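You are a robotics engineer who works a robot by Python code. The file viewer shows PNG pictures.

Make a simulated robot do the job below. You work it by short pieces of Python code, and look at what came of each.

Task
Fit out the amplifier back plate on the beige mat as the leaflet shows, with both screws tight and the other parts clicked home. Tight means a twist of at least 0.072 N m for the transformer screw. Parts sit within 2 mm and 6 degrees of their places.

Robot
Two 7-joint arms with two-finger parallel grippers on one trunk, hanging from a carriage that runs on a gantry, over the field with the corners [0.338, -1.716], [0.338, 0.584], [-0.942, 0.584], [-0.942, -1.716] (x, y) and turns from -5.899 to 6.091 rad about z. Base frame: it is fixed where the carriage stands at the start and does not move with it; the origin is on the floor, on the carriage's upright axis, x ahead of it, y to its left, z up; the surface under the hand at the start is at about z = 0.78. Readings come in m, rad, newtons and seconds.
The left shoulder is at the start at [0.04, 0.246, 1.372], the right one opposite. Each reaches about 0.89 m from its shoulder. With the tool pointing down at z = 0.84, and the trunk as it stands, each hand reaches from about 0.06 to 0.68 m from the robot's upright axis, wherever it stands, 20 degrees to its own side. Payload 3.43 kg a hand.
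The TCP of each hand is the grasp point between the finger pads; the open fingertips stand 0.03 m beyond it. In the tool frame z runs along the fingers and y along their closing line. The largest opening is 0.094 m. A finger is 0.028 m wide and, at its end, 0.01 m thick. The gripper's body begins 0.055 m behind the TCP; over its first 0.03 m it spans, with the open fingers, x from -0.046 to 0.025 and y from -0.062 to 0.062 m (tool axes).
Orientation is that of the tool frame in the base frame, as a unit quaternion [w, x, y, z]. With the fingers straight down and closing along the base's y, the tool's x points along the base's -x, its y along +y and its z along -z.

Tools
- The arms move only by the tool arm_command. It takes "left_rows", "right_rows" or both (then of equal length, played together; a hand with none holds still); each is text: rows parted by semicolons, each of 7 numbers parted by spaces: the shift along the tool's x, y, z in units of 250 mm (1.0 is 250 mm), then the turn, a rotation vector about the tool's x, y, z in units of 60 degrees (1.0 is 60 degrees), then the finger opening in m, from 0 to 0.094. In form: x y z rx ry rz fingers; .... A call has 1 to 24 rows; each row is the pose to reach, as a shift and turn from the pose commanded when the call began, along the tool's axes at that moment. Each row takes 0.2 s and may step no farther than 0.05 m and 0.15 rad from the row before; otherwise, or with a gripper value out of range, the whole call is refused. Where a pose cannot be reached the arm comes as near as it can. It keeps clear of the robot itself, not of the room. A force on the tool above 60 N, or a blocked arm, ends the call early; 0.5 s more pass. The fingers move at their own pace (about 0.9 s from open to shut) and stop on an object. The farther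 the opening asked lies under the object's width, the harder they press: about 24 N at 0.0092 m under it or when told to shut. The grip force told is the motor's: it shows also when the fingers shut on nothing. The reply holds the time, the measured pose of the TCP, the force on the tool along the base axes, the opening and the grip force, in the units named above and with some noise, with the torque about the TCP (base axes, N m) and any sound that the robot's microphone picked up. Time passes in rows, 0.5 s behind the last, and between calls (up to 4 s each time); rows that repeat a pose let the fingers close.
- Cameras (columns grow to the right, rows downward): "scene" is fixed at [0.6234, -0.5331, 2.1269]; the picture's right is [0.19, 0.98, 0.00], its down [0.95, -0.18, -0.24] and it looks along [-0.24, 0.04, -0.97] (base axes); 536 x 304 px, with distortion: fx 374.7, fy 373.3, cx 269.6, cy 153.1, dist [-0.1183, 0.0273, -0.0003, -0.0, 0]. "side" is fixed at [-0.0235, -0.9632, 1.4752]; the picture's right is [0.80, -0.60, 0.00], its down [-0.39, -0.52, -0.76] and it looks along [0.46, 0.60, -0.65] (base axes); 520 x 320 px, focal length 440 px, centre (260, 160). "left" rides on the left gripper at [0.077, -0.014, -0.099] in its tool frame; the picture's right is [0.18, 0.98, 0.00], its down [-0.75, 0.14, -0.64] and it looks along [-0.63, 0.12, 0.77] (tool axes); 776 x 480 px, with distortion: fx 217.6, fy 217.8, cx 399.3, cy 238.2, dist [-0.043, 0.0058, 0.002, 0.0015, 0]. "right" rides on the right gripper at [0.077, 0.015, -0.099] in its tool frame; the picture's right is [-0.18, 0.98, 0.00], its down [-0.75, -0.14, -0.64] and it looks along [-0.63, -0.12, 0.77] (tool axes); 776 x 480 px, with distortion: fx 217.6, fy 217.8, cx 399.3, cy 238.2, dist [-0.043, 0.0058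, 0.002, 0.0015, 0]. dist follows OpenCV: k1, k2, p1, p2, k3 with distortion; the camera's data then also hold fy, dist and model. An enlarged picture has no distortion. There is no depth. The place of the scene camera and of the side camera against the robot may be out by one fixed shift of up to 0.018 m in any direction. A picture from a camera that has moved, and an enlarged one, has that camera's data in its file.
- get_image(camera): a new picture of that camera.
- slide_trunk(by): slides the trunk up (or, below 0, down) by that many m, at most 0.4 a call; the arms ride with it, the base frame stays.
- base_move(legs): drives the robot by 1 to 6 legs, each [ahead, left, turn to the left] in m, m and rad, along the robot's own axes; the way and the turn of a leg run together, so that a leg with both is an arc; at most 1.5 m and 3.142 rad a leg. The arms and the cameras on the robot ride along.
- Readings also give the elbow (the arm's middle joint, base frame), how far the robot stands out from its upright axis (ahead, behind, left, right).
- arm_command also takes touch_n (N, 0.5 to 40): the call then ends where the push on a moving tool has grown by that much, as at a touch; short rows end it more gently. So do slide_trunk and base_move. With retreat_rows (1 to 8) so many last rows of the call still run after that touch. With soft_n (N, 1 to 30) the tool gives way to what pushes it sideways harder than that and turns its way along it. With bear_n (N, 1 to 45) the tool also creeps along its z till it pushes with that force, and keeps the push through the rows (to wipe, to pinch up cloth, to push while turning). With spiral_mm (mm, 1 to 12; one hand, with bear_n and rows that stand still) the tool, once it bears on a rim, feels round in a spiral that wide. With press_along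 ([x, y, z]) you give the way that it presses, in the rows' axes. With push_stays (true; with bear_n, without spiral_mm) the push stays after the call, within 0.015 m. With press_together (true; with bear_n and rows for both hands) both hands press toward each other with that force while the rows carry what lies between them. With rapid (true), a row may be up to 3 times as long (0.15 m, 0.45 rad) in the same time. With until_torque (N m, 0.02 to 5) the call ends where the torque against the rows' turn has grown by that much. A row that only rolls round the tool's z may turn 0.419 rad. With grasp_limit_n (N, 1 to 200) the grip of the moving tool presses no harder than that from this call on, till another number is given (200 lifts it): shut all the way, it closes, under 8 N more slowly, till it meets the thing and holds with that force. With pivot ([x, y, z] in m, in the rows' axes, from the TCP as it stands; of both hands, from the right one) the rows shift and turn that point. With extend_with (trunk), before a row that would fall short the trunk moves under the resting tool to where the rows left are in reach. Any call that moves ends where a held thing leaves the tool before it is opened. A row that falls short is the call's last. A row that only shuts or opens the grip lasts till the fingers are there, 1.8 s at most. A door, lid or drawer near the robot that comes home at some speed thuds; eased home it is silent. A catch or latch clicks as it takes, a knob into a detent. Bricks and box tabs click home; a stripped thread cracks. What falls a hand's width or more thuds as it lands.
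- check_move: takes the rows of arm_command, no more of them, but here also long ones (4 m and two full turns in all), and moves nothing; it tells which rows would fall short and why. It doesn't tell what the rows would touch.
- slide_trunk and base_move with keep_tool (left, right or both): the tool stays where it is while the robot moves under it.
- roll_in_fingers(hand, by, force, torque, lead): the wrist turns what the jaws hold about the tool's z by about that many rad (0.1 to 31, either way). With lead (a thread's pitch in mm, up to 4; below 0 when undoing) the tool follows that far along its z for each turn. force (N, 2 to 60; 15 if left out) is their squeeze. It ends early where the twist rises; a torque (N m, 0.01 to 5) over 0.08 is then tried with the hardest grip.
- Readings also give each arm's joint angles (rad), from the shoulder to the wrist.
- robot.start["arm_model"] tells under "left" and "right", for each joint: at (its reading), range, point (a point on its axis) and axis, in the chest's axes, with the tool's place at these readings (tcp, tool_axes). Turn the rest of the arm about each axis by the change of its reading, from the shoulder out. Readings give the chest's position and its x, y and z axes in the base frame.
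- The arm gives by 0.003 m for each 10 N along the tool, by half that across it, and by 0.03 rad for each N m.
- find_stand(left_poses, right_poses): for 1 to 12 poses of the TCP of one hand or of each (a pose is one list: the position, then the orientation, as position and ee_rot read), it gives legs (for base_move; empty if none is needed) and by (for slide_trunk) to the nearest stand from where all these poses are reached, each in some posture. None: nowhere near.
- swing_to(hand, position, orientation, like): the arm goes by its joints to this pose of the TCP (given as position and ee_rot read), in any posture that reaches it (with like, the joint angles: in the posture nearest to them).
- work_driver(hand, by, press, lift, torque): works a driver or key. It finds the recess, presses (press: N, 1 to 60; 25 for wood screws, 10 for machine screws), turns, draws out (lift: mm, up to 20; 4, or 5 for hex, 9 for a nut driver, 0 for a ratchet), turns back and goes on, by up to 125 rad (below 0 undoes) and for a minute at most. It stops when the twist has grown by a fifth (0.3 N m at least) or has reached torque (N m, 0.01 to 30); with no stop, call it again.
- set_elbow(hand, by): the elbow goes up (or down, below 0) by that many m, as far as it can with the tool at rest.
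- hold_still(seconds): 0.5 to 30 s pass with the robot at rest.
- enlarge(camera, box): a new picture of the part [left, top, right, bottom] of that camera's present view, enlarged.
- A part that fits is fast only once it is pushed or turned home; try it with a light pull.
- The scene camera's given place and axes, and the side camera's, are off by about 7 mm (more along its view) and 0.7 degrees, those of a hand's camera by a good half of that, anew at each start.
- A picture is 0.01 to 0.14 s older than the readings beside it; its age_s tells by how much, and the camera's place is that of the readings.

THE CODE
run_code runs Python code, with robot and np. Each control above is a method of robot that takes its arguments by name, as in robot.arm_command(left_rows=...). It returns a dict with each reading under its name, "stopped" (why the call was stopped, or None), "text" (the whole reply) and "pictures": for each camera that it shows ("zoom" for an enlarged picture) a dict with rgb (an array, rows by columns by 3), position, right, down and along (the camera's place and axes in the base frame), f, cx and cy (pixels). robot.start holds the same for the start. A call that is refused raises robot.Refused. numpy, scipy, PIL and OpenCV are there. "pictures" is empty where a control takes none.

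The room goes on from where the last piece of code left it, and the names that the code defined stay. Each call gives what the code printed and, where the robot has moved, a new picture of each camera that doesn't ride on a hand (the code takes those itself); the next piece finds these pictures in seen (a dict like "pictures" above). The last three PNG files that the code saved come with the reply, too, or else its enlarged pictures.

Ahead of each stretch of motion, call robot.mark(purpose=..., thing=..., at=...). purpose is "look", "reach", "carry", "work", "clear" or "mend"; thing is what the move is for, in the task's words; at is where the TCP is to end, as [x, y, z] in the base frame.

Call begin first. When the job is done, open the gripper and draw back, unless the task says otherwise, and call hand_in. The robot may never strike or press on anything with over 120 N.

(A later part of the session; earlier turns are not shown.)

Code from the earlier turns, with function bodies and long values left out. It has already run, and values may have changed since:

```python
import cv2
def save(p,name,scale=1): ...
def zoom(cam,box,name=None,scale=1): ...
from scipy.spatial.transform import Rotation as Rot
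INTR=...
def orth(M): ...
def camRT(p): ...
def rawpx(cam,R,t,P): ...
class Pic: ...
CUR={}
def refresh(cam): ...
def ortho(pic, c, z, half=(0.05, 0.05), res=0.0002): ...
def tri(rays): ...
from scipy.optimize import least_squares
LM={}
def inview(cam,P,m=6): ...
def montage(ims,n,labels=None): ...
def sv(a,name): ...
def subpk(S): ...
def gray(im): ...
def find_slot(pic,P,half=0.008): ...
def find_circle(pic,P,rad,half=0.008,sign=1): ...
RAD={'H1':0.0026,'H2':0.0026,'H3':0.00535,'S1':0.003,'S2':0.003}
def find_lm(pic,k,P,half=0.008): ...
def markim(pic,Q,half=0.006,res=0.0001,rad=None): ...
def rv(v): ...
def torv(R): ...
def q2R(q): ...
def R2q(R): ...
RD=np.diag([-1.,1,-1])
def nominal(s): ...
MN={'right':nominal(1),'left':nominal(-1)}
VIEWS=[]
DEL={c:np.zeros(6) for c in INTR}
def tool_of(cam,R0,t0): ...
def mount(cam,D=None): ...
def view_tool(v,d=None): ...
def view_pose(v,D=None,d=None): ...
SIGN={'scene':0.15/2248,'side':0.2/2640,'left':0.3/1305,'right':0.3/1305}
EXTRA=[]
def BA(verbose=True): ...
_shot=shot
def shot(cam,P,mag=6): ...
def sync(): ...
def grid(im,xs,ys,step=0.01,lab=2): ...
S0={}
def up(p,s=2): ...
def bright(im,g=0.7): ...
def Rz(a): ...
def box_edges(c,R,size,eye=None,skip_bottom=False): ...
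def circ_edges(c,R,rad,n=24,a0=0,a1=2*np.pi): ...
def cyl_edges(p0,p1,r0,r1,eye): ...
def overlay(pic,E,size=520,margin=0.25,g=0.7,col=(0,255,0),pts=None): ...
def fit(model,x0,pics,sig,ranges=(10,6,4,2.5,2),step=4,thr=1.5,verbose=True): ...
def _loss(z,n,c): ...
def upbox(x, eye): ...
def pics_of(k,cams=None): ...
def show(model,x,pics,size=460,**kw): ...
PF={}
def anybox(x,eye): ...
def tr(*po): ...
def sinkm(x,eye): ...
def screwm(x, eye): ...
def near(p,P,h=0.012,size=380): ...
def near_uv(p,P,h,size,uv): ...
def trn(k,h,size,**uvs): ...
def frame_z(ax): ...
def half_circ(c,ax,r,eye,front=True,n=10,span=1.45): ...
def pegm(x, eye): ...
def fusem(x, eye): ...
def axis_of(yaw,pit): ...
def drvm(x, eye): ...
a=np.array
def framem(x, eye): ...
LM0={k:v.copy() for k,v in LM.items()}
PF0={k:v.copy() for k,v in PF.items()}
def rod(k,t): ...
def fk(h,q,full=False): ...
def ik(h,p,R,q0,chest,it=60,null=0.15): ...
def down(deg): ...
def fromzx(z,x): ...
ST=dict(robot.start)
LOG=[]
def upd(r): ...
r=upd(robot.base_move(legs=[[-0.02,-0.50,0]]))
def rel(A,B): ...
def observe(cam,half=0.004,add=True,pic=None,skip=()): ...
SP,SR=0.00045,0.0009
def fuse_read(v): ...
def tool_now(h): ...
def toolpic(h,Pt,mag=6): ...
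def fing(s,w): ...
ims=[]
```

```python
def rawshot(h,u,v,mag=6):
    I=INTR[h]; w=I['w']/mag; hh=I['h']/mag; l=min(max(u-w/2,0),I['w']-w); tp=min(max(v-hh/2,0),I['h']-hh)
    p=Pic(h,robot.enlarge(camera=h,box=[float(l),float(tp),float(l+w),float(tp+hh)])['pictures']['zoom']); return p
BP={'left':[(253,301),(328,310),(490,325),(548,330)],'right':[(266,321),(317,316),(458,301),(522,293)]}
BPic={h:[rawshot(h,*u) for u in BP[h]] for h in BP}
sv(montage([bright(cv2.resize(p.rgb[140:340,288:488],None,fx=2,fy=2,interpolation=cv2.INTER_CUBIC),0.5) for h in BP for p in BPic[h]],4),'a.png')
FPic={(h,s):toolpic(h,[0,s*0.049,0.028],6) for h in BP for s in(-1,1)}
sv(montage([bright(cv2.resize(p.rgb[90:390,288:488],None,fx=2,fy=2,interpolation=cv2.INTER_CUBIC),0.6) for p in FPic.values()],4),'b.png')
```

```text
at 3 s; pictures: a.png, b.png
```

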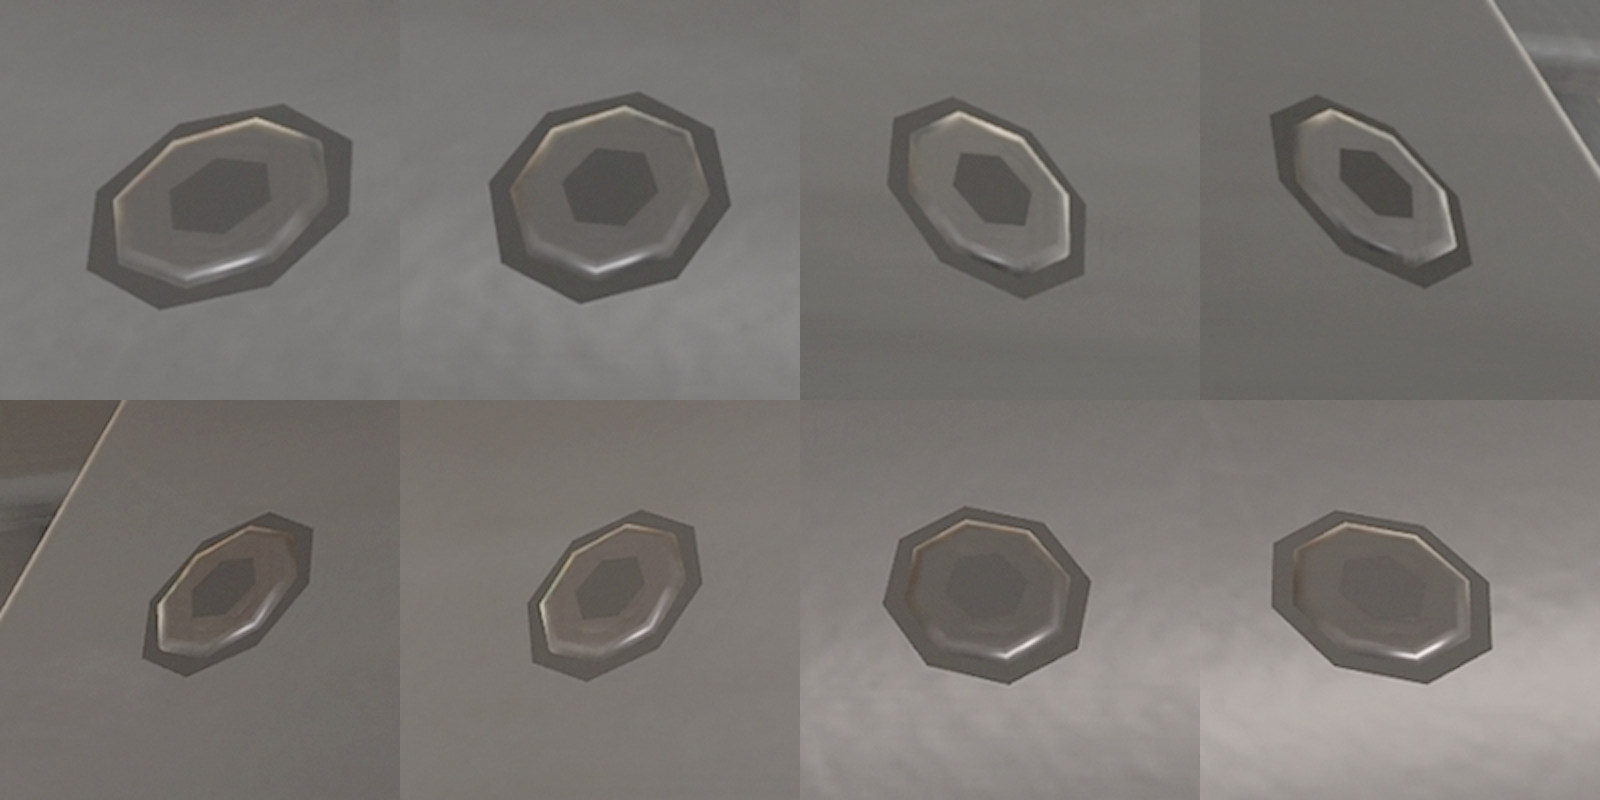

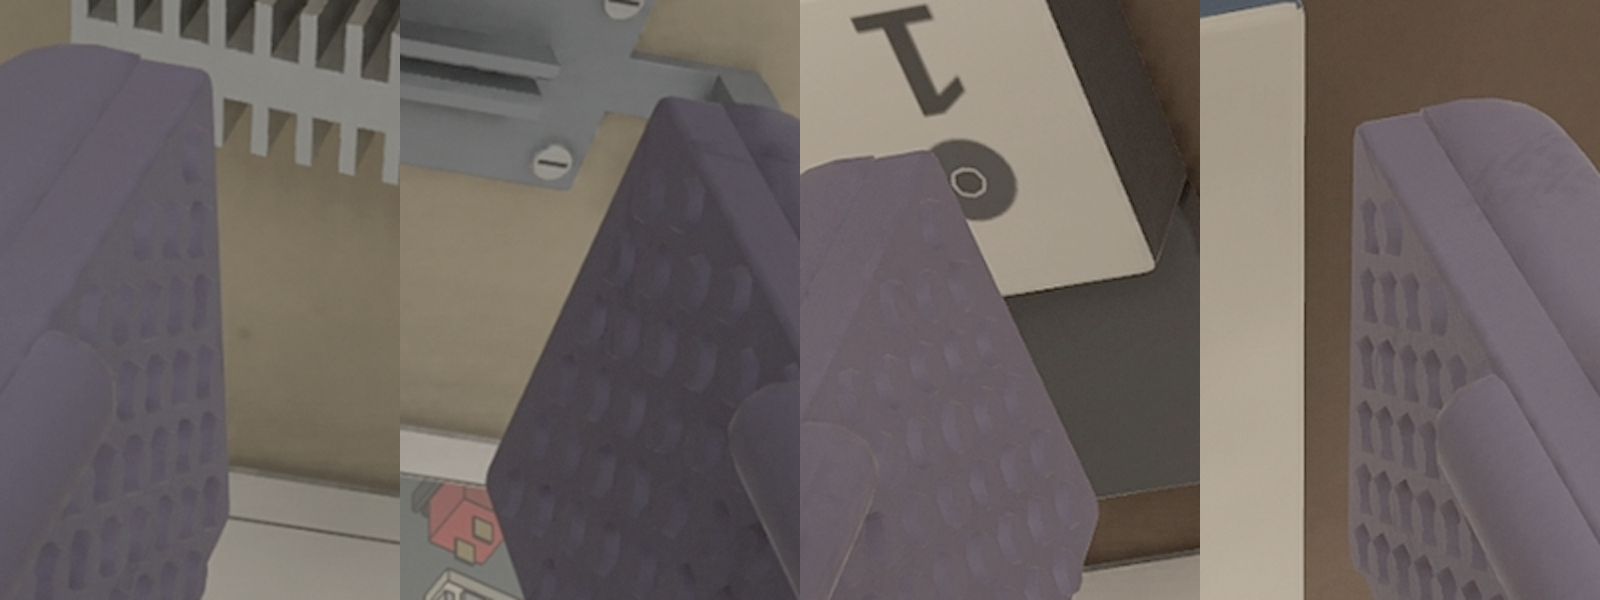

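```python
bc={'left':[(222,204.9),(610.1,195.6),(987.4,196.3),(1369.9,189.5)],'right':[(229,593.1),(614,594.1),(987,593.5),(1381,595.6)]}
BO={h:[p.nrm((a(u)%400-0.5)/2+[288,140]) for p,u in zip(BPic[h],bc[h])] for h in bc}
fc={('left',-1):[(209,73),(229,516)],('left',1):[(661,99),(487,481)],('right',-1):[(934,153),(1098,508)],('right',1):[(1356,123),(1349,560)]}
FO=[]
for (h,s),us in fc.items():
    for sx,u in zip((1,-1),us): FO.append((h,s,sx,0.094,FPic[h,s].nrm((a([u[0]%400,u[1]])-0.5)/2+[288,90])))
for k in('K1','K2','T1'): LM.pop(k,None)
LM['b1']=a([0.025,0.04,-0.063]); LM['b2']=a([0.025,0.022,-0.063]); LM['c1']=a([0.0135,0.0015,0.0297])
def ex_hand(D,L):
    r=[]; M={h:mount(h,D[h]) for h in BO}
    def pj(h,P): q=(P-M[h][1])@M[h][0]; return q[:2]/q[2]
    for h in BO:
        for o,(k,s) in zip(BO[h],(('b1',-1),('b2',-1),('b2',1),('b1',1))): r+=list((pj(h,L[k]*[1,s,1])-o)*1305/0.5)
    r+=list((L['b1']-L['b2'])[[0,2]]/0.00003)
    c=L['c1']
    for h,s,sx,w,o in FO: r+=list((pj(h,a([sx*c[0],s*(w/2+c[1]),c[2]]))-o)*1305/1.5)
    r+=list((c-[0.0135,0.0015,0.0297])/[0.0005,0.0015,0.0003])
    return a(r)
EXTRA[:]=[ex_hand]
_observe=observe
def observe(cam,half=0.004,add=True,pic=None,skip=()):
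    v=_observe(cam,half,add,pic,tuple(skip)+('b1','b2','c1'))
    if v is not None: fuse_read(v); sync()
    return v
BA(); sync(); print(np.round(ex_hand(DEL,LM),1))
```

```text
rms [0.68, 0.63, 0.45, 0.59, 0.32, 0.49]
scene [-0.3662 -9.759  -4.1     0.5607 -1.0513  3.8277] +- [2.3 1.5 0.7 2.  3.3 1.4]
side [-0.0651  2.574  -1.0353 -6.7906  8.029   3.1505] +- [0.6 0.7 0.7 1.  1.  1.3]
left [-1.6215  6.5893  3.058   0.6779 -1.1627  5.6151] +- [1.1 0.7 0.4 0.1 0.3 1.7]
right [-4.2815  0.2225  7.3885  0.1978 -1.6806 -3.0006] +- [1.  0.7 0.4 0.1 0.3 1.8]
F1 [ 0.2845 -0.5924  0.7846] [0.98 0.31 1.63]
F2 [ 0.2845 -0.3705  0.7844] [0.97 0.36 1.63]
F3 [ 0.4464 -0.3705  0.7846] [1.03 0.34 1.62]
F4 [ 0.4465 -0.5926  0.7851] [1.03 0.29 1.62]
H1 [ 0.3314 -0.4734  0.7954] [0.98 0.3  1.62]
H2 [ 0.3313 -0.3976  0.7954] [0.98 0.34 1.62]
H3 [ 0.4114 -0.5614  0.7956] [1.01 0.29 1.62]
G1 [ 0.2924 -0.6735  0.7842] [0.99 0.31 1.63]
G2 [ 0.2924 -0.6395  0.7841] [0.98 0.31 1.63]
G3 [ 0.3124 -0.6395  0.7841] [0.99 0.3  1.63]
G4 [ 0.3124 -0.6736  0.7842] [0.99 0.31 1.63]
S1 [ 0.2994 -0.2226  0.7929] [0.98 0.46 1.63]
S2 [ 0.2994 -0.1967  0.7929] [0.98 0.48 1.63]
P1 [ 0.5095 -0.3925  0.784 ] [1.05 0.33 1.63]
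P2 [ 0.5354 -0.3927  0.7842] [1.07 0.35 1.63]
P3 [ 0.5354 -0.4505  0.7842] [1.07 0.32 1.63]
b1 [ 0.0244  0.0396 -0.0646] [0.42 0.48 1.13]
b2 [ 0.0244  0.0217 -0.0646] [0.42 0.27 1.13]
c1 [0.0137 0.001  0.0296] [0.17 0.56 0.3 ]
[ 0.1  0.2 -0.3 -0.1  0.2 -0.  -0.2  0.  -0.5 -0.6  0.5  0.2 -0.2 -0.1  0.1  0.3 -0.   0.1  0.4  0.1  0.1  0.8  0.6 -1.  -0.6 -0.3 -0.6 -0.1  0.9  0.8  0.3
  1.8  0.6 -5.1  0.4 -0.3 -0.2]
at 3 s; pictures: none, as the robot has not moved
```

```python
from scipy.spatial.transform import Slerp
def simil():
    ks=[k for k in LM0 if k in LM]; A=a([LM0[k] for k in ks]); B=a([LM[k] for k in ks]); ca,cb_=A.mean(0),B.mean(0)
    R=orth((B-cb_).T@(A-ca)+1e-9*np.eye(3)); s=np.sqrt(((B-cb_)**2).sum()/((A-ca)**2).sum()); return R,s,ca,cb_
def part(k):
    R,s,ca,cb_=simil(); x=PF0[k].copy(); x[:3]=cb_+s*R@(x[:3]-ca)
    if k=='pcb': x[3:6]=torv(R@rv(x[3:6]))
    elif k not in('scr1','scr2','grom'): x[3]+=torv(R)[2]
    return x
def plate(xmm,ymm,zmm=0):
    c=(LM['F1']+LM['F2']+LM['F3']+LM['F4'])/4; c[2]=(LM['H1'][2]+LM['H2'][2]+LM['H3'][2])/3
    return c+Rz(plate_yaw())@a([xmm,ymm,zmm])/1000
def plate_yaw():
    d=LM['F2']+LM['F3']-LM['F1']-LM['F4']; return float(np.arctan2(-d[0],d[1]))
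CMD={h:[tool_now(h)[1].copy(),Rz(0.0014)@RD] for h in('left','right')}; GR={'left':0.094,'right':0.094}
def dense(start,wps,blend=0.05):
    W=[start]+list(wps); P=[a(w[0],float) for w in W]; n=len(W)-1
    sl=Slerp(np.arange(n+1),Rot.from_matrix([w[1] for w in W]))
    u=np.linspace(0,n,200*n+1); pos=a([np.interp(u,np.arange(n+1),[p[i] for p in P]) for i in range(3)]).T
    for i in range(1,n):
        b=W[i][2] if len(W[i])>2 else blend
        la,lb=np.linalg.norm(P[i]-P[i-1]),np.linalg.norm(P[i+1]-P[i])
        if min(la,lb)<1e-6 or b<=0: continue
        fa,fb=min(0.5,b/la),min(0.5,b/lb); A=P[i]+(P[i-1]-P[i])*fa; B=P[i]+(P[i+1]-P[i])*fb
        m=(u>=i-fa)&(u<=i+fb); t=np.where(u[m]<i,0.5*(u[m]-(i-fa))/fa,0.5+0.5*(u[m]-i)/fb)[:,None]
        pos[m]=(1-t)**2*A+2*t*(1-t)*P[i]+t**2*B
    return u,pos,sl
def plan(h,wps,v=0.035,w=0.135,blend=0.05,ramp=2.0,n=None,start=None):
    u,pos,sl=dense(start or CMD[h],wps,blend); Rs=sl(u)
    ds=np.maximum(np.linalg.norm(np.diff(pos,axis=0),axis=1)/v,(Rs[:-1].inv()*Rs[1:]).magnitude()/w)+1e-9; S=np.r_[0,np.cumsum(ds)]
    N=n or max(2,int(np.ceil(S[-1]+ramp))); rp=min(ramp,N/2); t=np.linspace(0,N,50*N+1); vel=np.minimum(1,np.minimum(t,N-t)/max(rp,1e-6)); c=np.r_[0,np.cumsum((vel[1:]+vel[:-1])/2)]
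    s=c[50::50]/c[-1]*S[-1]; uu=np.clip(np.interp(s,S,u),0,u[-1])
    return [(a([np.interp(x,u,pos[:,i]) for i in range(3)]),sl(x).as_matrix()) for x in uu]
def rows(h,poses,g=None):
    p0,R0=CMD[h]; out=[]; prev=np.zeros(3)
    gs=[GR[h]]*len(poses) if g is None else (list(g) if np.ndim(g) else [g]*len(poses))
    for (p,R),gg in zip(poses,gs):
        d=R0.T@(p-p0)/0.25; w=torv(R0.T@R); th=np.linalg.norm(w)
        if th>2.5 and w@prev<0: w=w*(1-2*np.pi/th)
        prev=w; out.append(' '.join('%.6f'%x for x in np.r_[d,w/(np.pi/3),gg]))
    return '; '.join(out)
def brief(r,hs=('left','right')):
    skip=('text','pictures','stands out','chest axes','robot x, y, heading','trunk travel left (down, up)')
    print(' | '.join('%s: %s'%(k,v) for k,v in r.items() if k not in skip and not any(k.startswith(o+'_') for o in('left','right') if o not in hs)))
def check(h,poses,g=None):
    return robot.check_move(**{h+'_rows':rows(h,poses,g)})['text']
def run(h,poses,g=None,chk=True,**kw):
    gs=[GR[h]]*len(poses) if g is None else (list(g) if np.ndim(g) else [g]*len(poses))
    assert len(poses)<=24,len(poses)
    if chk:
        t=check(h,poses,gs)
        if 'short' in t: raise RuntimeError(t)
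    r=upd(robot.arm_command(**{h+'_rows':rows(h,poses,gs)},**kw)); CMD[h]=[poses[-1][0].copy(),poses[-1][1].copy()]; GR[h]=gs[-1]; brief(r,(h,)); return r
def mark(purpose,thing,at): robot.mark(purpose=purpose,thing=thing,at=[round(float(x),4) for x in at])
ZT=float(np.mean([LM[k][2] for k in('F2','F3','P1','P2')]))-0.0047; EZ=a([0,0,1.])
PF['strip']=part('strip'); print(PF['strip'],ZT,plate(0,0),plate_yaw())
x=PF['strip']; Rs_=down(np.degrees(x[3])); ps_=a([x[0],x[1],ZT+0.03])
pp=plate(-34,46,30)
seq=[(ps_+0.07*EZ,Rs_),(ps_,Rs_),(ps_+0.07*EZ,Rs_)]
for d in(-90,90):
    print(d,check('left',seq+[(pp+0.05*EZ,down(d)),(pp,down(d))],0.036))
```

```text
[ 0.4428 -0.3267  0.7803  0.0985  0.0925  0.0208  0.0002] 0.7796088848874378 [ 0.3654 -0.4815  0.7955] 0.0001675883096318183
-90 left hand would fall short: row 4 (row 4: the arm would meet the robot's body; short by 0.092 m and 0.995 rad; another posture of the arm reaches the last pose; with extend_with the robot looks for a place from which the rows are in reach)
90 every row is in reach
at 3 s; pictures: scene, side
```

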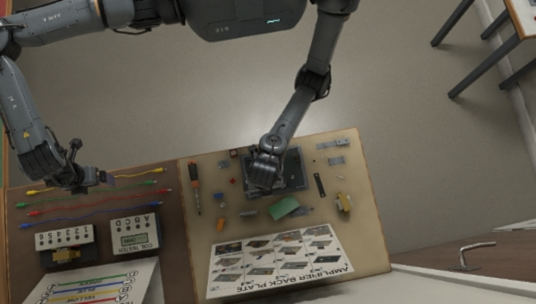

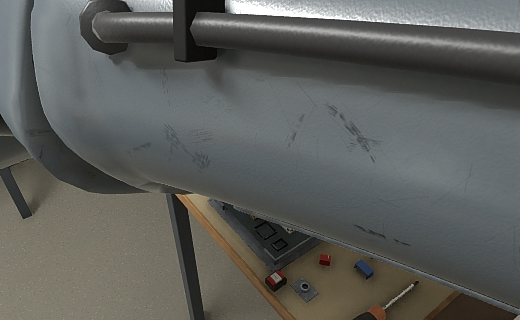

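```python
xt=part('trafo'); pt_=a([xt[0],xt[1],xt[2]+0.008]); Rt_=down(np.degrees(xt[3])+90)
seq2=seq+[(pp+0.05*EZ,down(90)),(pp,down(90)),(pp+0.06*EZ,down(90)),(pt_+0.06*EZ,Rt_),(pt_,Rt_),(pt_+0.06*EZ,Rt_),(plate(-34,46,110),down(0)),(plate(-34,46,58),down(0)),(plate(-34,46,110),down(0)),(a([0.353,-0.34,0.87]),down(90)),(a([0.353,-0.34,0.82]),down(90)),(a([0.353,-0.34,0.91]),down(90)),(plate(-34,0,110),down(90)),(plate(-34,0,40),down(90))]
print(check('left',seq2,0.036))
mark('reach','insulating strip',ps_)
P=plan('left',[(ps_+0.09*EZ,Rs_),(ps_+0.025*EZ,Rs_)]); print(len(P))
r=run('left',P,0.036)
v=observe('left',pic='a.png'); sv(CUR['left']['rgb'],'b.png')
print(CMD['left'][0],tool_now('left'))
```

```text
every row is in reach
11
stopped: None | time: 5.8 | left_position: [0.4443, -0.3274, 0.8358] | left_ee_rot: [0.0, -0.05, 0.999, 0.001] | left_wrist_force: [0.6, -1.1, -1.0] | left_wrist_torque: [0.01, 0.0, -0.02] | left_grip_width: 0.0363 | left_grip_force: 0.1 | left_joint angles: [0.115, -0.016, -0.223, 1.504, 0.141, -1.623, 0.18] | left_elbow: [0.09, -0.2577, 1.0416] | left joints allow a turn about the tool's z of: [4.538, -4.014] | chest position: [-0.02, -0.4924, 1.3716]
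left {'F3': [0.53, -0.88], 'P1': [0.46, -0.87], 'P2': [0.46, -0.66], 'P3': [0.47, -0.9]}
[ 0.4428 -0.3267  0.8346] (array([[-0.995 , -0.0996, -0.0002],
       [-0.0996,  0.995 ,  0.0029],
       [-0.0001,  0.003 , -1.    ]]), array([ 0.4442, -0.3273,  0.8356]))
at 6 s; pictures: scene, side, a.png, b.png
```

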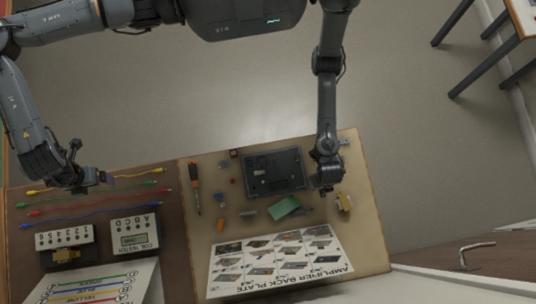

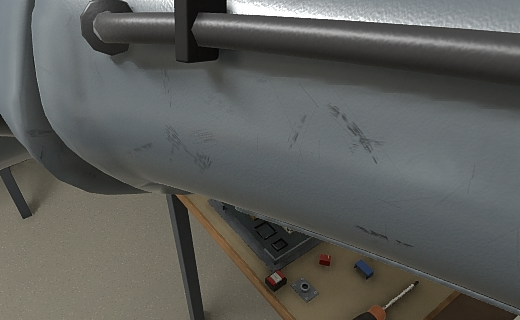

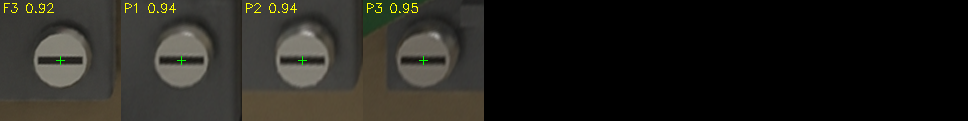

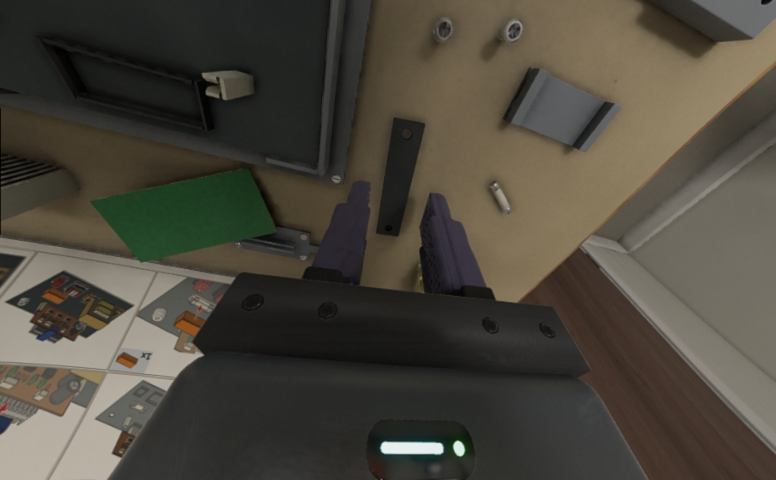

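```python
FP2={s:toolpic('left',[0,s*0.02,0.028],6) for s in(-1,1)}
sv(montage([bright(cv2.resize(p.rgb[90:390,288:488],None,fx=2,fy=2,interpolation=cv2.INTER_CUBIC),0.6) for p in FP2.values()],2),'a.png')
for k in('scr1','scr2','fuse'): S0[k,'left2']=shot('left',part(k)[:3])
S0['strip','left2']=shot('left',part('strip')[:3]-[0.008,0,0],3.5)
S0['pcb','left2']=shot('left',part('pcb')[:3],3.3)
sv(S0['strip','left2'].rgb,'b.png')
```

```text
at 6 s; pictures: a.png, b.png
```

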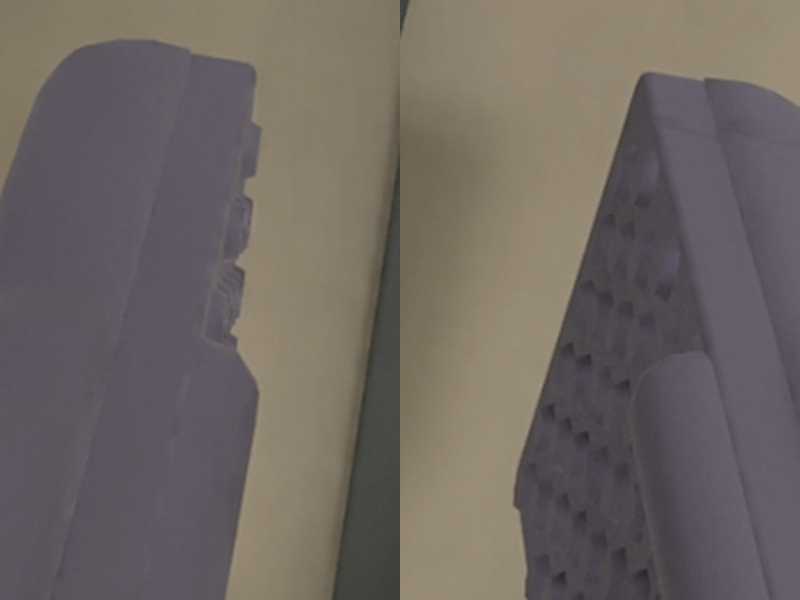

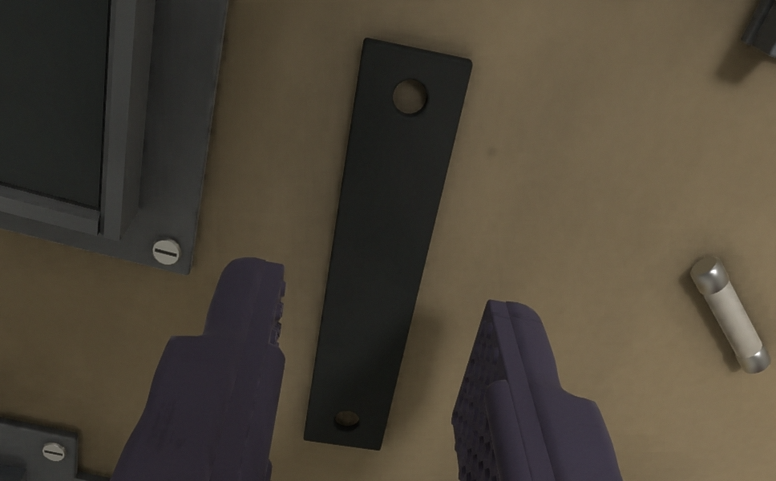

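```python
FO[:]=[f for f in FO if not(f[0]=='right' and f[1]==1 and f[2]==-1)]
for s,sx,u in((-1,1,(254,66)),(1,1,(644,73)),(1,-1,(516,478))): FO.append(('left',s,sx,0.0362,FP2[s].nrm((a([u[0]%400,u[1]])-0.5)/2+[288,90])))
BA(); sync()
ZT=float(np.mean([LM[k][2] for k in('F2','F3','P1','P2')]))-0.0045
def stripm(x,eye): # x,y,ztop,yaw,L,W,H
    E=upbox(x,eye); R=Rz(x[3]); c=a(x[:3]); out=[]
    for e in E:
        if e is None or abs(e[0][2]-e[1][2])>1e-5: out.append(None); continue
        m=(e[0]+e[1])/2; nrm=(m-c)*[1,1,0]; facing=nrm@(eye-m)>0; top=m[2]>x[2]-x[6]/2
        out.append(e if facing!=top else None)
    return out
x0=part('strip'); x0[2]=ZT+0.002; x0[4:]=[0.092,0.02,0.002]
pics=pics_of('strip')+[S0['strip','left2']]
PF['strip']=fit(stripm,x0,pics,[.001,.001,.001,.02,.001,.001,.001],(4,2.5,2))
sv(montage(show(stripm,PF['strip'],pics[1:],size=390,margin=0.05),4),'a.png')
print(ZT,PF['strip'][2]-PF['strip'][6],CMD['left'][0],tool_now('left'))
```

```text
rms [0.74, 0.61, 0.44, 0.6, 0.33, 0.5, 0.45]
scene [-1.0284 -9.6648 -3.9349  0.3642 -1.3345  4.1221] +- [2.3 1.5 0.6 2.  3.1 1. ]
side [ 0.0429  2.7515 -1.0232 -6.4188  8.285   3.6153] +- [0.6 0.7 0.6 0.7 0.7 0.7]
left [-1.4239  6.4633  3.0876  0.7082 -1.1787  6.1054] +- [1.  0.7 0.4 0.1 0.3 0.6]
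right [-4.837  -0.0316  7.6345  0.1993 -1.7364 -2.4371] +- [0.9 0.7 0.4 0.1 0.3 0.6]
F1 [ 0.285  -0.5926  0.7842] [0.43 0.28 0.69]
F2 [ 0.285  -0.3706  0.784 ] [0.43 0.32 0.68]
F3 [ 0.4469 -0.3708  0.7844] [0.45 0.29 0.68]
F4 [ 0.447  -0.5927  0.7847] [0.45 0.27 0.68]
H1 [ 0.3319 -0.4736  0.7951] [0.43 0.27 0.68]
H2 [ 0.3319 -0.3977  0.7951] [0.43 0.3  0.68]
H3 [ 0.4119 -0.5616  0.7953] [0.44 0.26 0.67]
G1 [ 0.2929 -0.6737  0.7838] [0.44 0.29 0.68]
G2 [ 0.2929 -0.6397  0.7838] [0.43 0.28 0.68]
G3 [ 0.3129 -0.6396  0.7838] [0.43 0.28 0.68]
G4 [ 0.3129 -0.6737  0.7839] [0.44 0.29 0.68]
S1 [ 0.3    -0.2228  0.7926] [0.45 0.39 0.7 ]
S2 [ 0.3    -0.1969  0.7926] [0.46 0.41 0.7 ]
P1 [ 0.51   -0.3928  0.7837] [0.47 0.29 0.68]
P2 [ 0.536  -0.3928  0.7838] [0.49 0.3  0.68]
P3 [ 0.5359 -0.4508  0.7839] [0.49 0.29 0.68]
b1 [ 0.0244  0.0394 -0.0643] [0.29 0.22 0.5 ]
b2 [ 0.0244  0.0216 -0.0643] [0.29 0.12 0.5 ]
c1 [0.0136 0.0008 0.0296] [0.08 0.16 0.3 ]
fit [ 0.4431 -0.3272  0.7816  0.0994  0.0922  0.02    0.0021] med 0.25 n 644
0.7794815298286478 0.7795243289147289 [ 0.4428 -0.3267  0.8346] (array([[-0.995 , -0.0996, -0.    ],
       [-0.0996,  0.995 ,  0.003 ],
       [-0.0002,  0.003 , -1.    ]]), array([ 0.444 , -0.3267,  0.8354]))
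at 6 s; pictures: a.png
```

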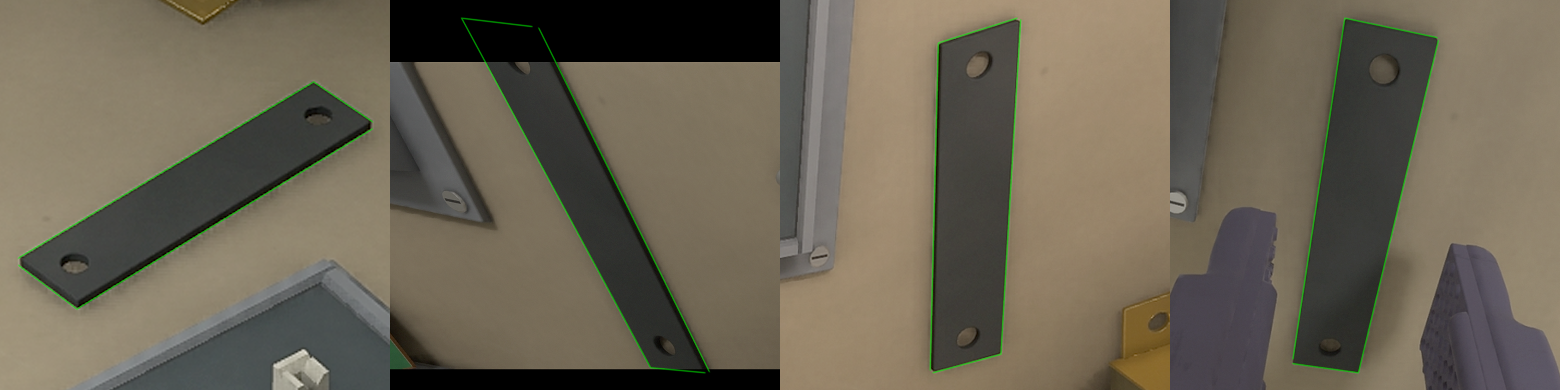

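```python
def rebase(h):
    R,p=tool_now(h); print('rebase',np.round((p-CMD[h][0])*1000,2),np.round(torv(R@CMD[h][1].T)*1000,1)); CMD[h]=[p.copy(),R.copy()]
def pnp(v,sp=None,sr=None):
    sp=sp or SP; sr=sr or SR
    if not v['obs']: return
    Pw=a([LM[k] for k in v['obs']]); o=a(list(v['obs'].values()))
    def res(d):
        R,t=view_pose(v,None,d); q=(Pw-t)@R; return np.r_[((q[:,:2]/q[:,2:3]-o)/np.maximum(SIGN[v['cam']],0.00005/q[:,2:3])).ravel(),d[:3]/sr,d[3:]/sp]
    s=least_squares(res,v['d'],x_scale=0.001,loss='soft_l1',f_scale=2.0); v['d']=s.x; sync()
    e=np.abs(s.fun[:-6]).reshape(-1,2).max(1)
    print('pnp d',np.round(s.x*1000,2),'res',dict(zip(v['obs'],np.round(e,1).tolist())))
def look(h,pic=None,**kw):
    v=observe(h,pic=pic,**kw); pnp(v); R,p=tool_now(h); print('tool',p,'rot vs down',np.round(torv(R@RD.T),4)); return v
rebase('left')
x=PF['strip']; Rs_=down(np.degrees(x[3])); ps_=a([x[0],x[1],0.8094])
P=plan('left',[(ps_,Rs_)],v=0.005,ramp=3); P+=[P[-1]]*3; print(len(P))
r=run('left',P,0.036,touch_n=5)
v=look('left')
p=shot('left',ps_-0.03*EZ,4); sv(bright(p.rgb),'a.png')
```

```text
rebase [ 1.13 -0.03  0.77] [3.  0.  1.3]
12
stopped: None | time: 8.3 | left_position: [0.4428, -0.3274, 0.8094] | left_ee_rot: [-0.002, -0.05, 0.999, -0.001] | left_wrist_force: [-0.7, 0.4, 3.0] | left_mean force: [-0.96, 0.06, 1.99] | left_wrist_torque: [0.07, 0.01, 0.04] | left_grip_width: 0.0363 | left_grip_force: 0.1 | left_joint angles: [0.117, -0.031, -0.208, 1.428, 0.136, -1.552, 0.173] | left_elbow: [0.09, -0.262, 1.0386] | left joints allow a turn about the tool's z of: [5.934, -2.094] | chest position: [-0.02, -0.4924, 1.3716]
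left {'F3': [-0.57, 1.44], 'P1': [-1.48, 1.86], 'P3': [-1.85, 2.7]}
pnp d [-0.32 -0.32 -0.69  0.02 -0.73  1.02] res {'F3': 0.5, 'P1': 0.7, 'P3': 0.0}
tool [ 0.4433 -0.3277  0.8098] rot vs down [-0.0018  0.0009  0.1007]
at 8 s; pictures: scene, side, a.png
```

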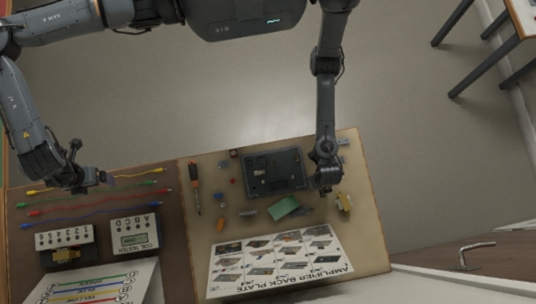

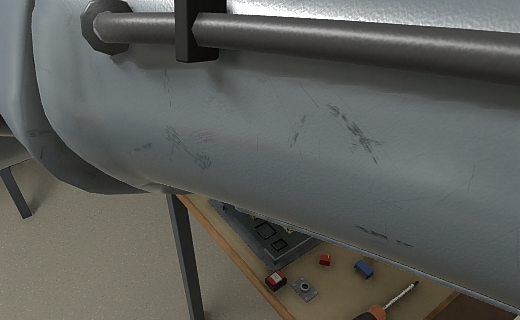

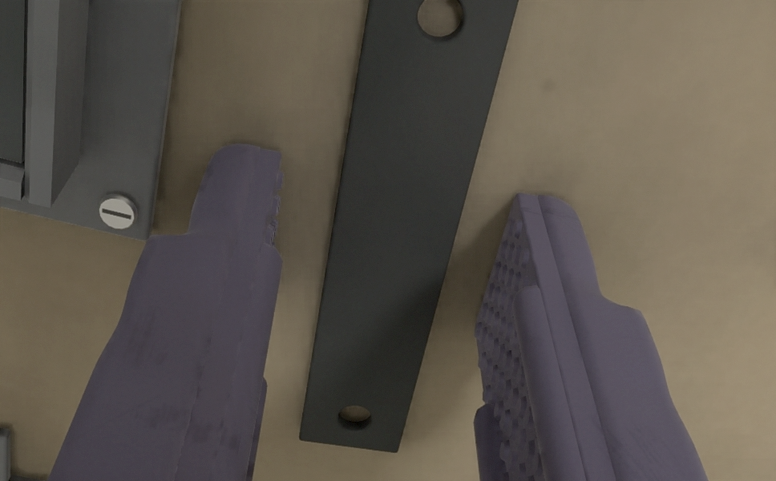

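```python
r=run('left',[(ps_+0.0004*EZ,Rs_)]*4,0.0,grasp_limit_n=14)
v=look('left')
pg=shot('left',ps_-0.03*EZ-[0.012,0,0],3.0)
xg=fit(stripm,PF['strip'],[pg],[.001,.001,1e-5,.02,1e-5,1e-5,1e-5],(5,4,2.5,2))
Rt,tt=tool_now('left'); print('in hand',Rt.T@(xg[:3]-tt),xg[3]-torv(Rt@RD.T)[2])
sv(overlay(pg,stripm(xg,pg.t),640,0.05),'a.png')
```

```text
stopped: None | time: 10.3 | left_position: [0.4426, -0.3278, 0.8095] | left_ee_rot: [-0.001, -0.05, 0.999, -0.001] | left_wrist_force: [0.5, 0.6, 0.5] | left_mean force: [-0.36, -0.23, 0.08] | left_wrist_torque: [0.05, 0.0, -0.02] | left_grip_width: 0.0193 | left_grip_force: 13.4 | left_joint angles: [0.117, -0.03, -0.209, 1.428, 0.136, -1.552, 0.173] | left_elbow: [0.09, -0.262, 1.0386] | left joints allow a turn about the tool's z of: [5.934, -2.269] | chest position: [-0.0201, -0.4924, 1.3716]
left {'F3': [-0.64, 1.43], 'P1': [-1.6, 1.82], 'P3': [-1.97, 2.68]}
pnp d [-0.27 -0.31 -0.45  0.   -0.72  1.08] res {'F3': 0.3, 'P1': 0.4, 'P3': 0.0}
tool [ 0.4431 -0.3281  0.8099] rot vs down [-0.001   0.0008  0.1006]
fit [ 0.4432 -0.3282  0.7816  0.1022  0.0922  0.02    0.0021] med 0.28 n 128
in hand [-0.0001 -0.      0.0283] 0.001509990150579607
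at 10 s; pictures: scene, side, a.png
```

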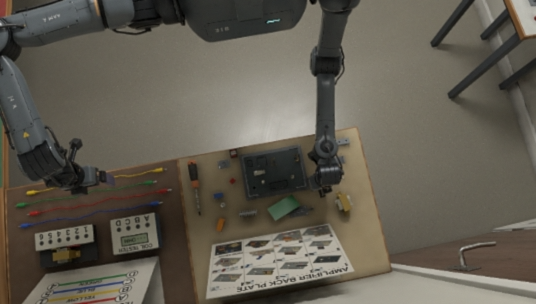

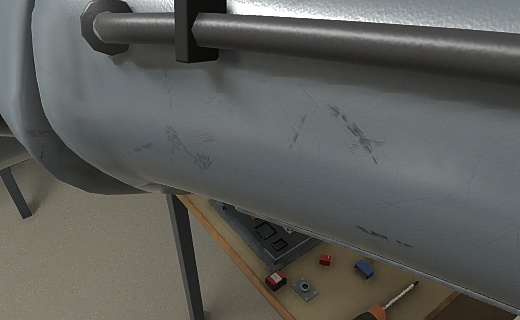

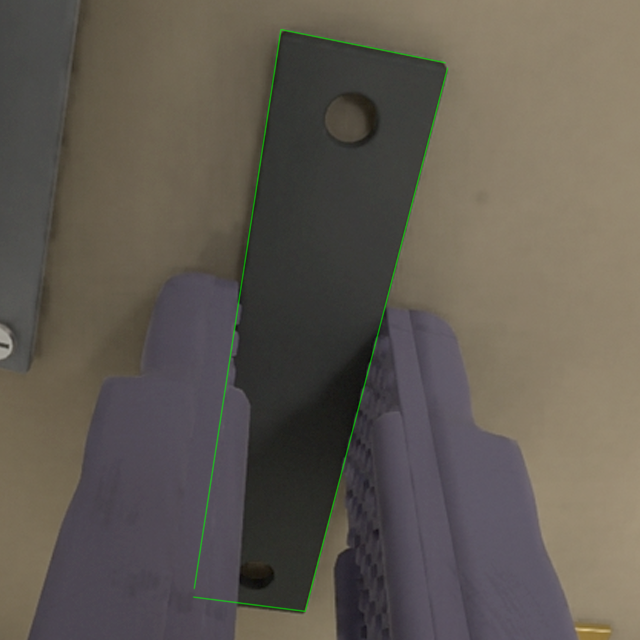

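```python
pp=plate(-34,46,30.3); R90=down(90)
mark('carry','insulating strip',pp)
p0,R0=CMD['left']
P=plan('left',[(p0+0.065*EZ,down(15),0.03),(pp+0.055*EZ,down(86),0.025),(pp+0.014*EZ,R90)],v=0.03); print(len(P))
r=run('left',P)
v=look('left',pic='a.png'); sv(CUR['left']['rgb'],'b.png')
```

```text
15
stopped: None | time: 13.9 | left_position: [0.3308, -0.4366, 0.8398] | left_ee_rot: [0.0, -0.706, 0.708, 0.001] | left_wrist_force: [0.4, -0.2, -0.2] | left_wrist_torque: [-0.01, 0.0, 0.0] | left_grip_width: 0.0193 | left_grip_force: 13.8 | left_joint angles: [0.024, 0.082, -0.78, 1.681, 0.831, -1.676, 1.522] | left_elbow: [0.0488, -0.2373, 1.031] | left joints allow a turn about the tool's z of: [6.109, -1.92] | chest position: [-0.02, -0.4924, 1.3716]
left {'P1': [0.18, 1.43], 'P2': [0.05, 1.45]}
pnp d [-0.19  0.17 -0.56 -0.44 -0.71 -0.45] res {'P1': 0.7, 'P2': 0.6}
tool [ 0.3305 -0.4364  0.8384] rot vs down [0.0001 0.0009 1.5701]
at 14 s; pictures: scene, side, a.png, b.png
```

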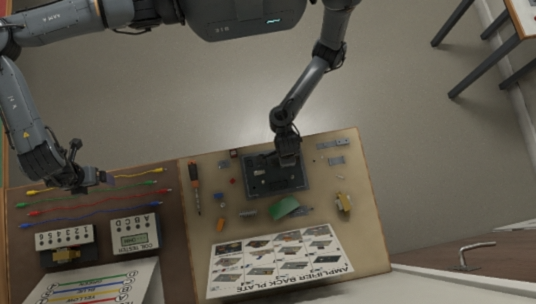

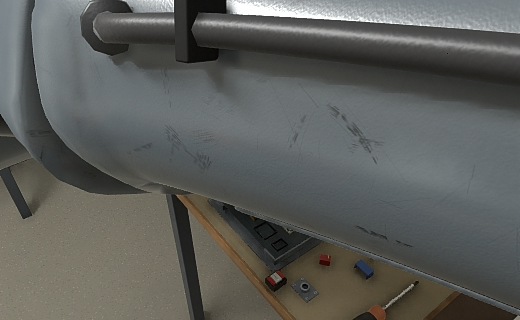

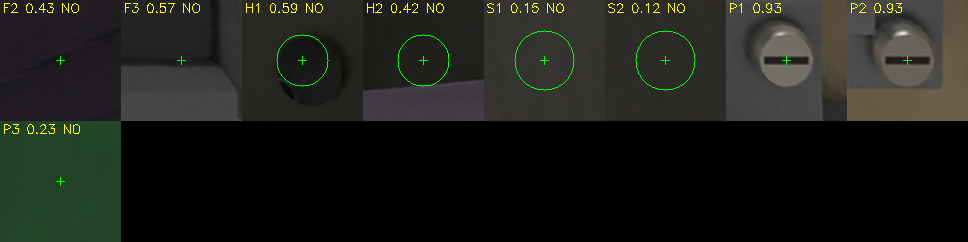

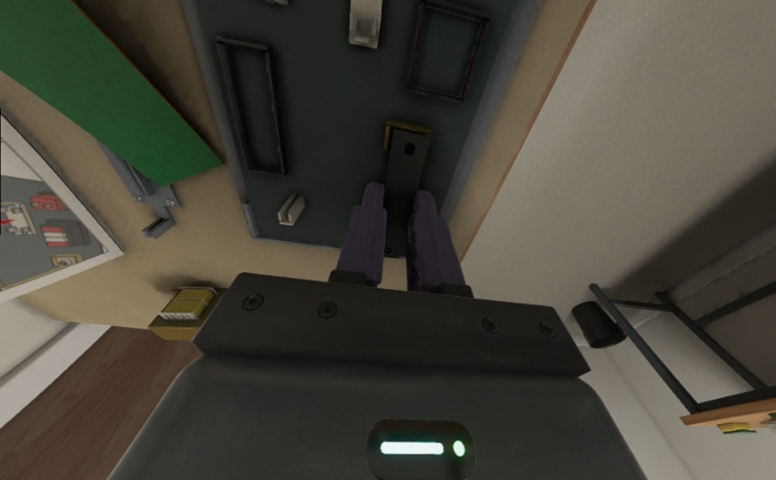

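```python
def toplate(P): return (a(P)-plate(0,0))@Rz(plate_yaw())*1000
def brm(x,eye,s): # plate mm: xc, yend, halfw, ztop, len
    Q=lambda *p: PL0+PLR@a(p)/1000; xc,ye,hw,zt,ln=x
    E=[(Q(xc-hw,ye,zt),Q(xc+hw,ye,zt))]; e=toplate(eye)
    E.append((Q(xc-hw,ye,0),Q(xc+hw,ye,0)) if s*(e[1]-ye)>0 else None)
    for t in(-1,1):
        E.append((Q(xc+t*hw,ye,zt),Q(xc+t*hw,ye-s*ln,zt)))
        E.append((Q(xc+t*hw,ye,0),Q(xc+t*hw,ye-s*ln,0)) if t*(e[0]-xc-t*hw)>0 else None)
    return E
PL0,PLR=plate(0,0),Rz(plate_yaw())
b1=fit(lambda x,e:brm(x,e,-1),[-34,-2.6,12.6,7,16],pics_of('br1',['side','right']),[.5,.5,.5,1,1e-3],(5,4,2.5,2))
b2=fit(lambda x,e:brm(x,e,1),[-34,94.6,12.6,7,16],pics_of('br2',['scene','side','right']),[.5,.5,.5,1,1e-3],(5,4,2.5,2))
for k in ['tsock','ssock','hsock','post1','post2','fh']: print(k,toplate(part(k)[:3]),part(k)[4:]*1003)
pb1=shot('left',plate(-34,8,8),4.5); ppo=shot('left',plate(34,61,12),6); pfh=shot('left',plate(-5,-40,3),5)
Rt,tt=tool_now('left')
xs_=np.r_[tt+Rt@[-0.0001,0,0.0283],torv(Rt@RD.T)[2]+0.0015,xg[4:]]
sv(montage([overlay(pb1,brm(b1,pb1.t,-1)+stripm(xs_,pb1.t),600,0.15,0.5,pts=[plate(-48,-3,7),plate(-20,-3,7),plate(-34,16,16)]),overlay(ppo,upbox(part('post2'),ppo.t),500),overlay(pfh,upbox(part('fh'),pfh.t),500,0.05)],3),'a.png')
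```

```text
fit [-33.998   -2.4047  12.4828   7.5129  16.    ] med 0.19 n 160
fit [-33.968   94.5021  12.5134   7.327   16.    ] med 0.22 n 139
tsock [-44.0278 -36.6341   5.0729] [31.9168 34.5782  4.9001]
ssock [-44.0868 -79.9489   5.1082] [25.9263 19.939   4.8672]
hsock [50.4605  7.3349  6.2308] [23.9368 64.6102  5.8628]
post1 [ 34.0299 -45.0807  24.0995] [ 8.1351  8.5306 23.962 ]
post2 [33.9752 61.2442 23.9951] [ 8.1035  8.6113 23.8727]
fh [ -5.0922 -51.9587   4.0091] [13.0158 38.96    3.4253]
at 14 s; pictures: a.png
```

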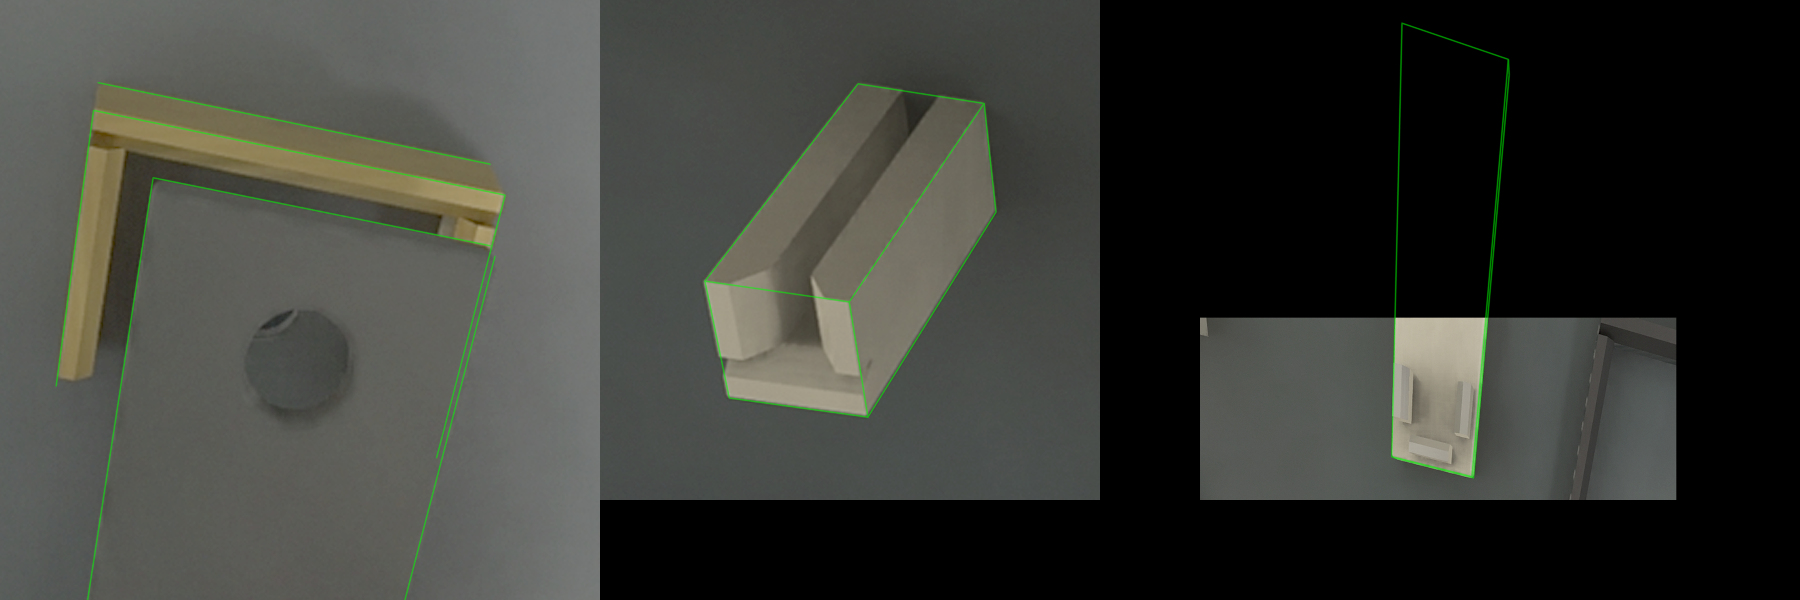

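```python
rebase('left')
pp=plate(-34,45.9,30.2)
P=plan('left',[(pp+0.0095*EZ,R90,0.001),(pp,R90)],v=0.002,ramp=1.5); P+=[P[-1]]*2; print(len(P))
r=run('left',P,touch_n=3)
v=look('left',pic='b.png')
pb1=shot('left',plate(-34,8,4),4); Rt,tt=tool_now('left')
xs_=np.r_[tt+Rt@[-0.0001,0,0.0283],torv(Rt@RD.T)[2]+0.0015,xg[4:]]; print(toplate(xs_[:3]))
sv(overlay(pb1,brm(b1,pb1.t,-1)+stripm(xs_,pb1.t),600,0.15,0.5,pts=[plate(-48,-3,7),plate(-20,-3,7),plate(-34,16,8)]),'a.png')
```

```text
rebase [-1.43 -0.71 -1.03] [-0.5  0.6 -0.7]
11
stopped: stopped in row 7 (left hand): the force on the tool changed by as much as was asked; the commanded pose now lies on the row's line, as far along as the tool got | time: 15.8 | left_position: [0.3328, -0.436, 0.8332] | left_ee_rot: [0.0, -0.706, 0.708, 0.001] | left_wrist_force: [-0.4, -0.2, -0.1] | left_wrist_torque: [0.0, 0.04, 0.03] | left_grip_width: 0.0193 | left_grip_force: 14.1 | left_joint angles: [0.017, 0.063, -0.757, 1.655, 0.822, -1.651, 1.504] | left_elbow: [0.0478, -0.2455, 1.0331] | left joints allow a turn about the tool's z of: [6.109, -1.92] | chest position: [-0.02, -0.4924, 1.3716] | stopped in row 7 (left hand): the force on the tool changed by as much as was asked; the commanded pose now lies on the row's line, as far along as the tool got
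left {'P1': [-1.33, 0.59], 'P2': [-1.48, 0.6]}
pnp d [-0.12 -0.21 -0.63  0.34 -0.93  0.06] res {'P1': 0.2, 'P2': 0.3}
tool [ 0.3329 -0.4369  0.8327] rot vs down [0.0021 0.0002 1.5707]
[-33.1313  44.937    9.2554]
at 16 s; pictures: scene, side, b.png, a.png
```

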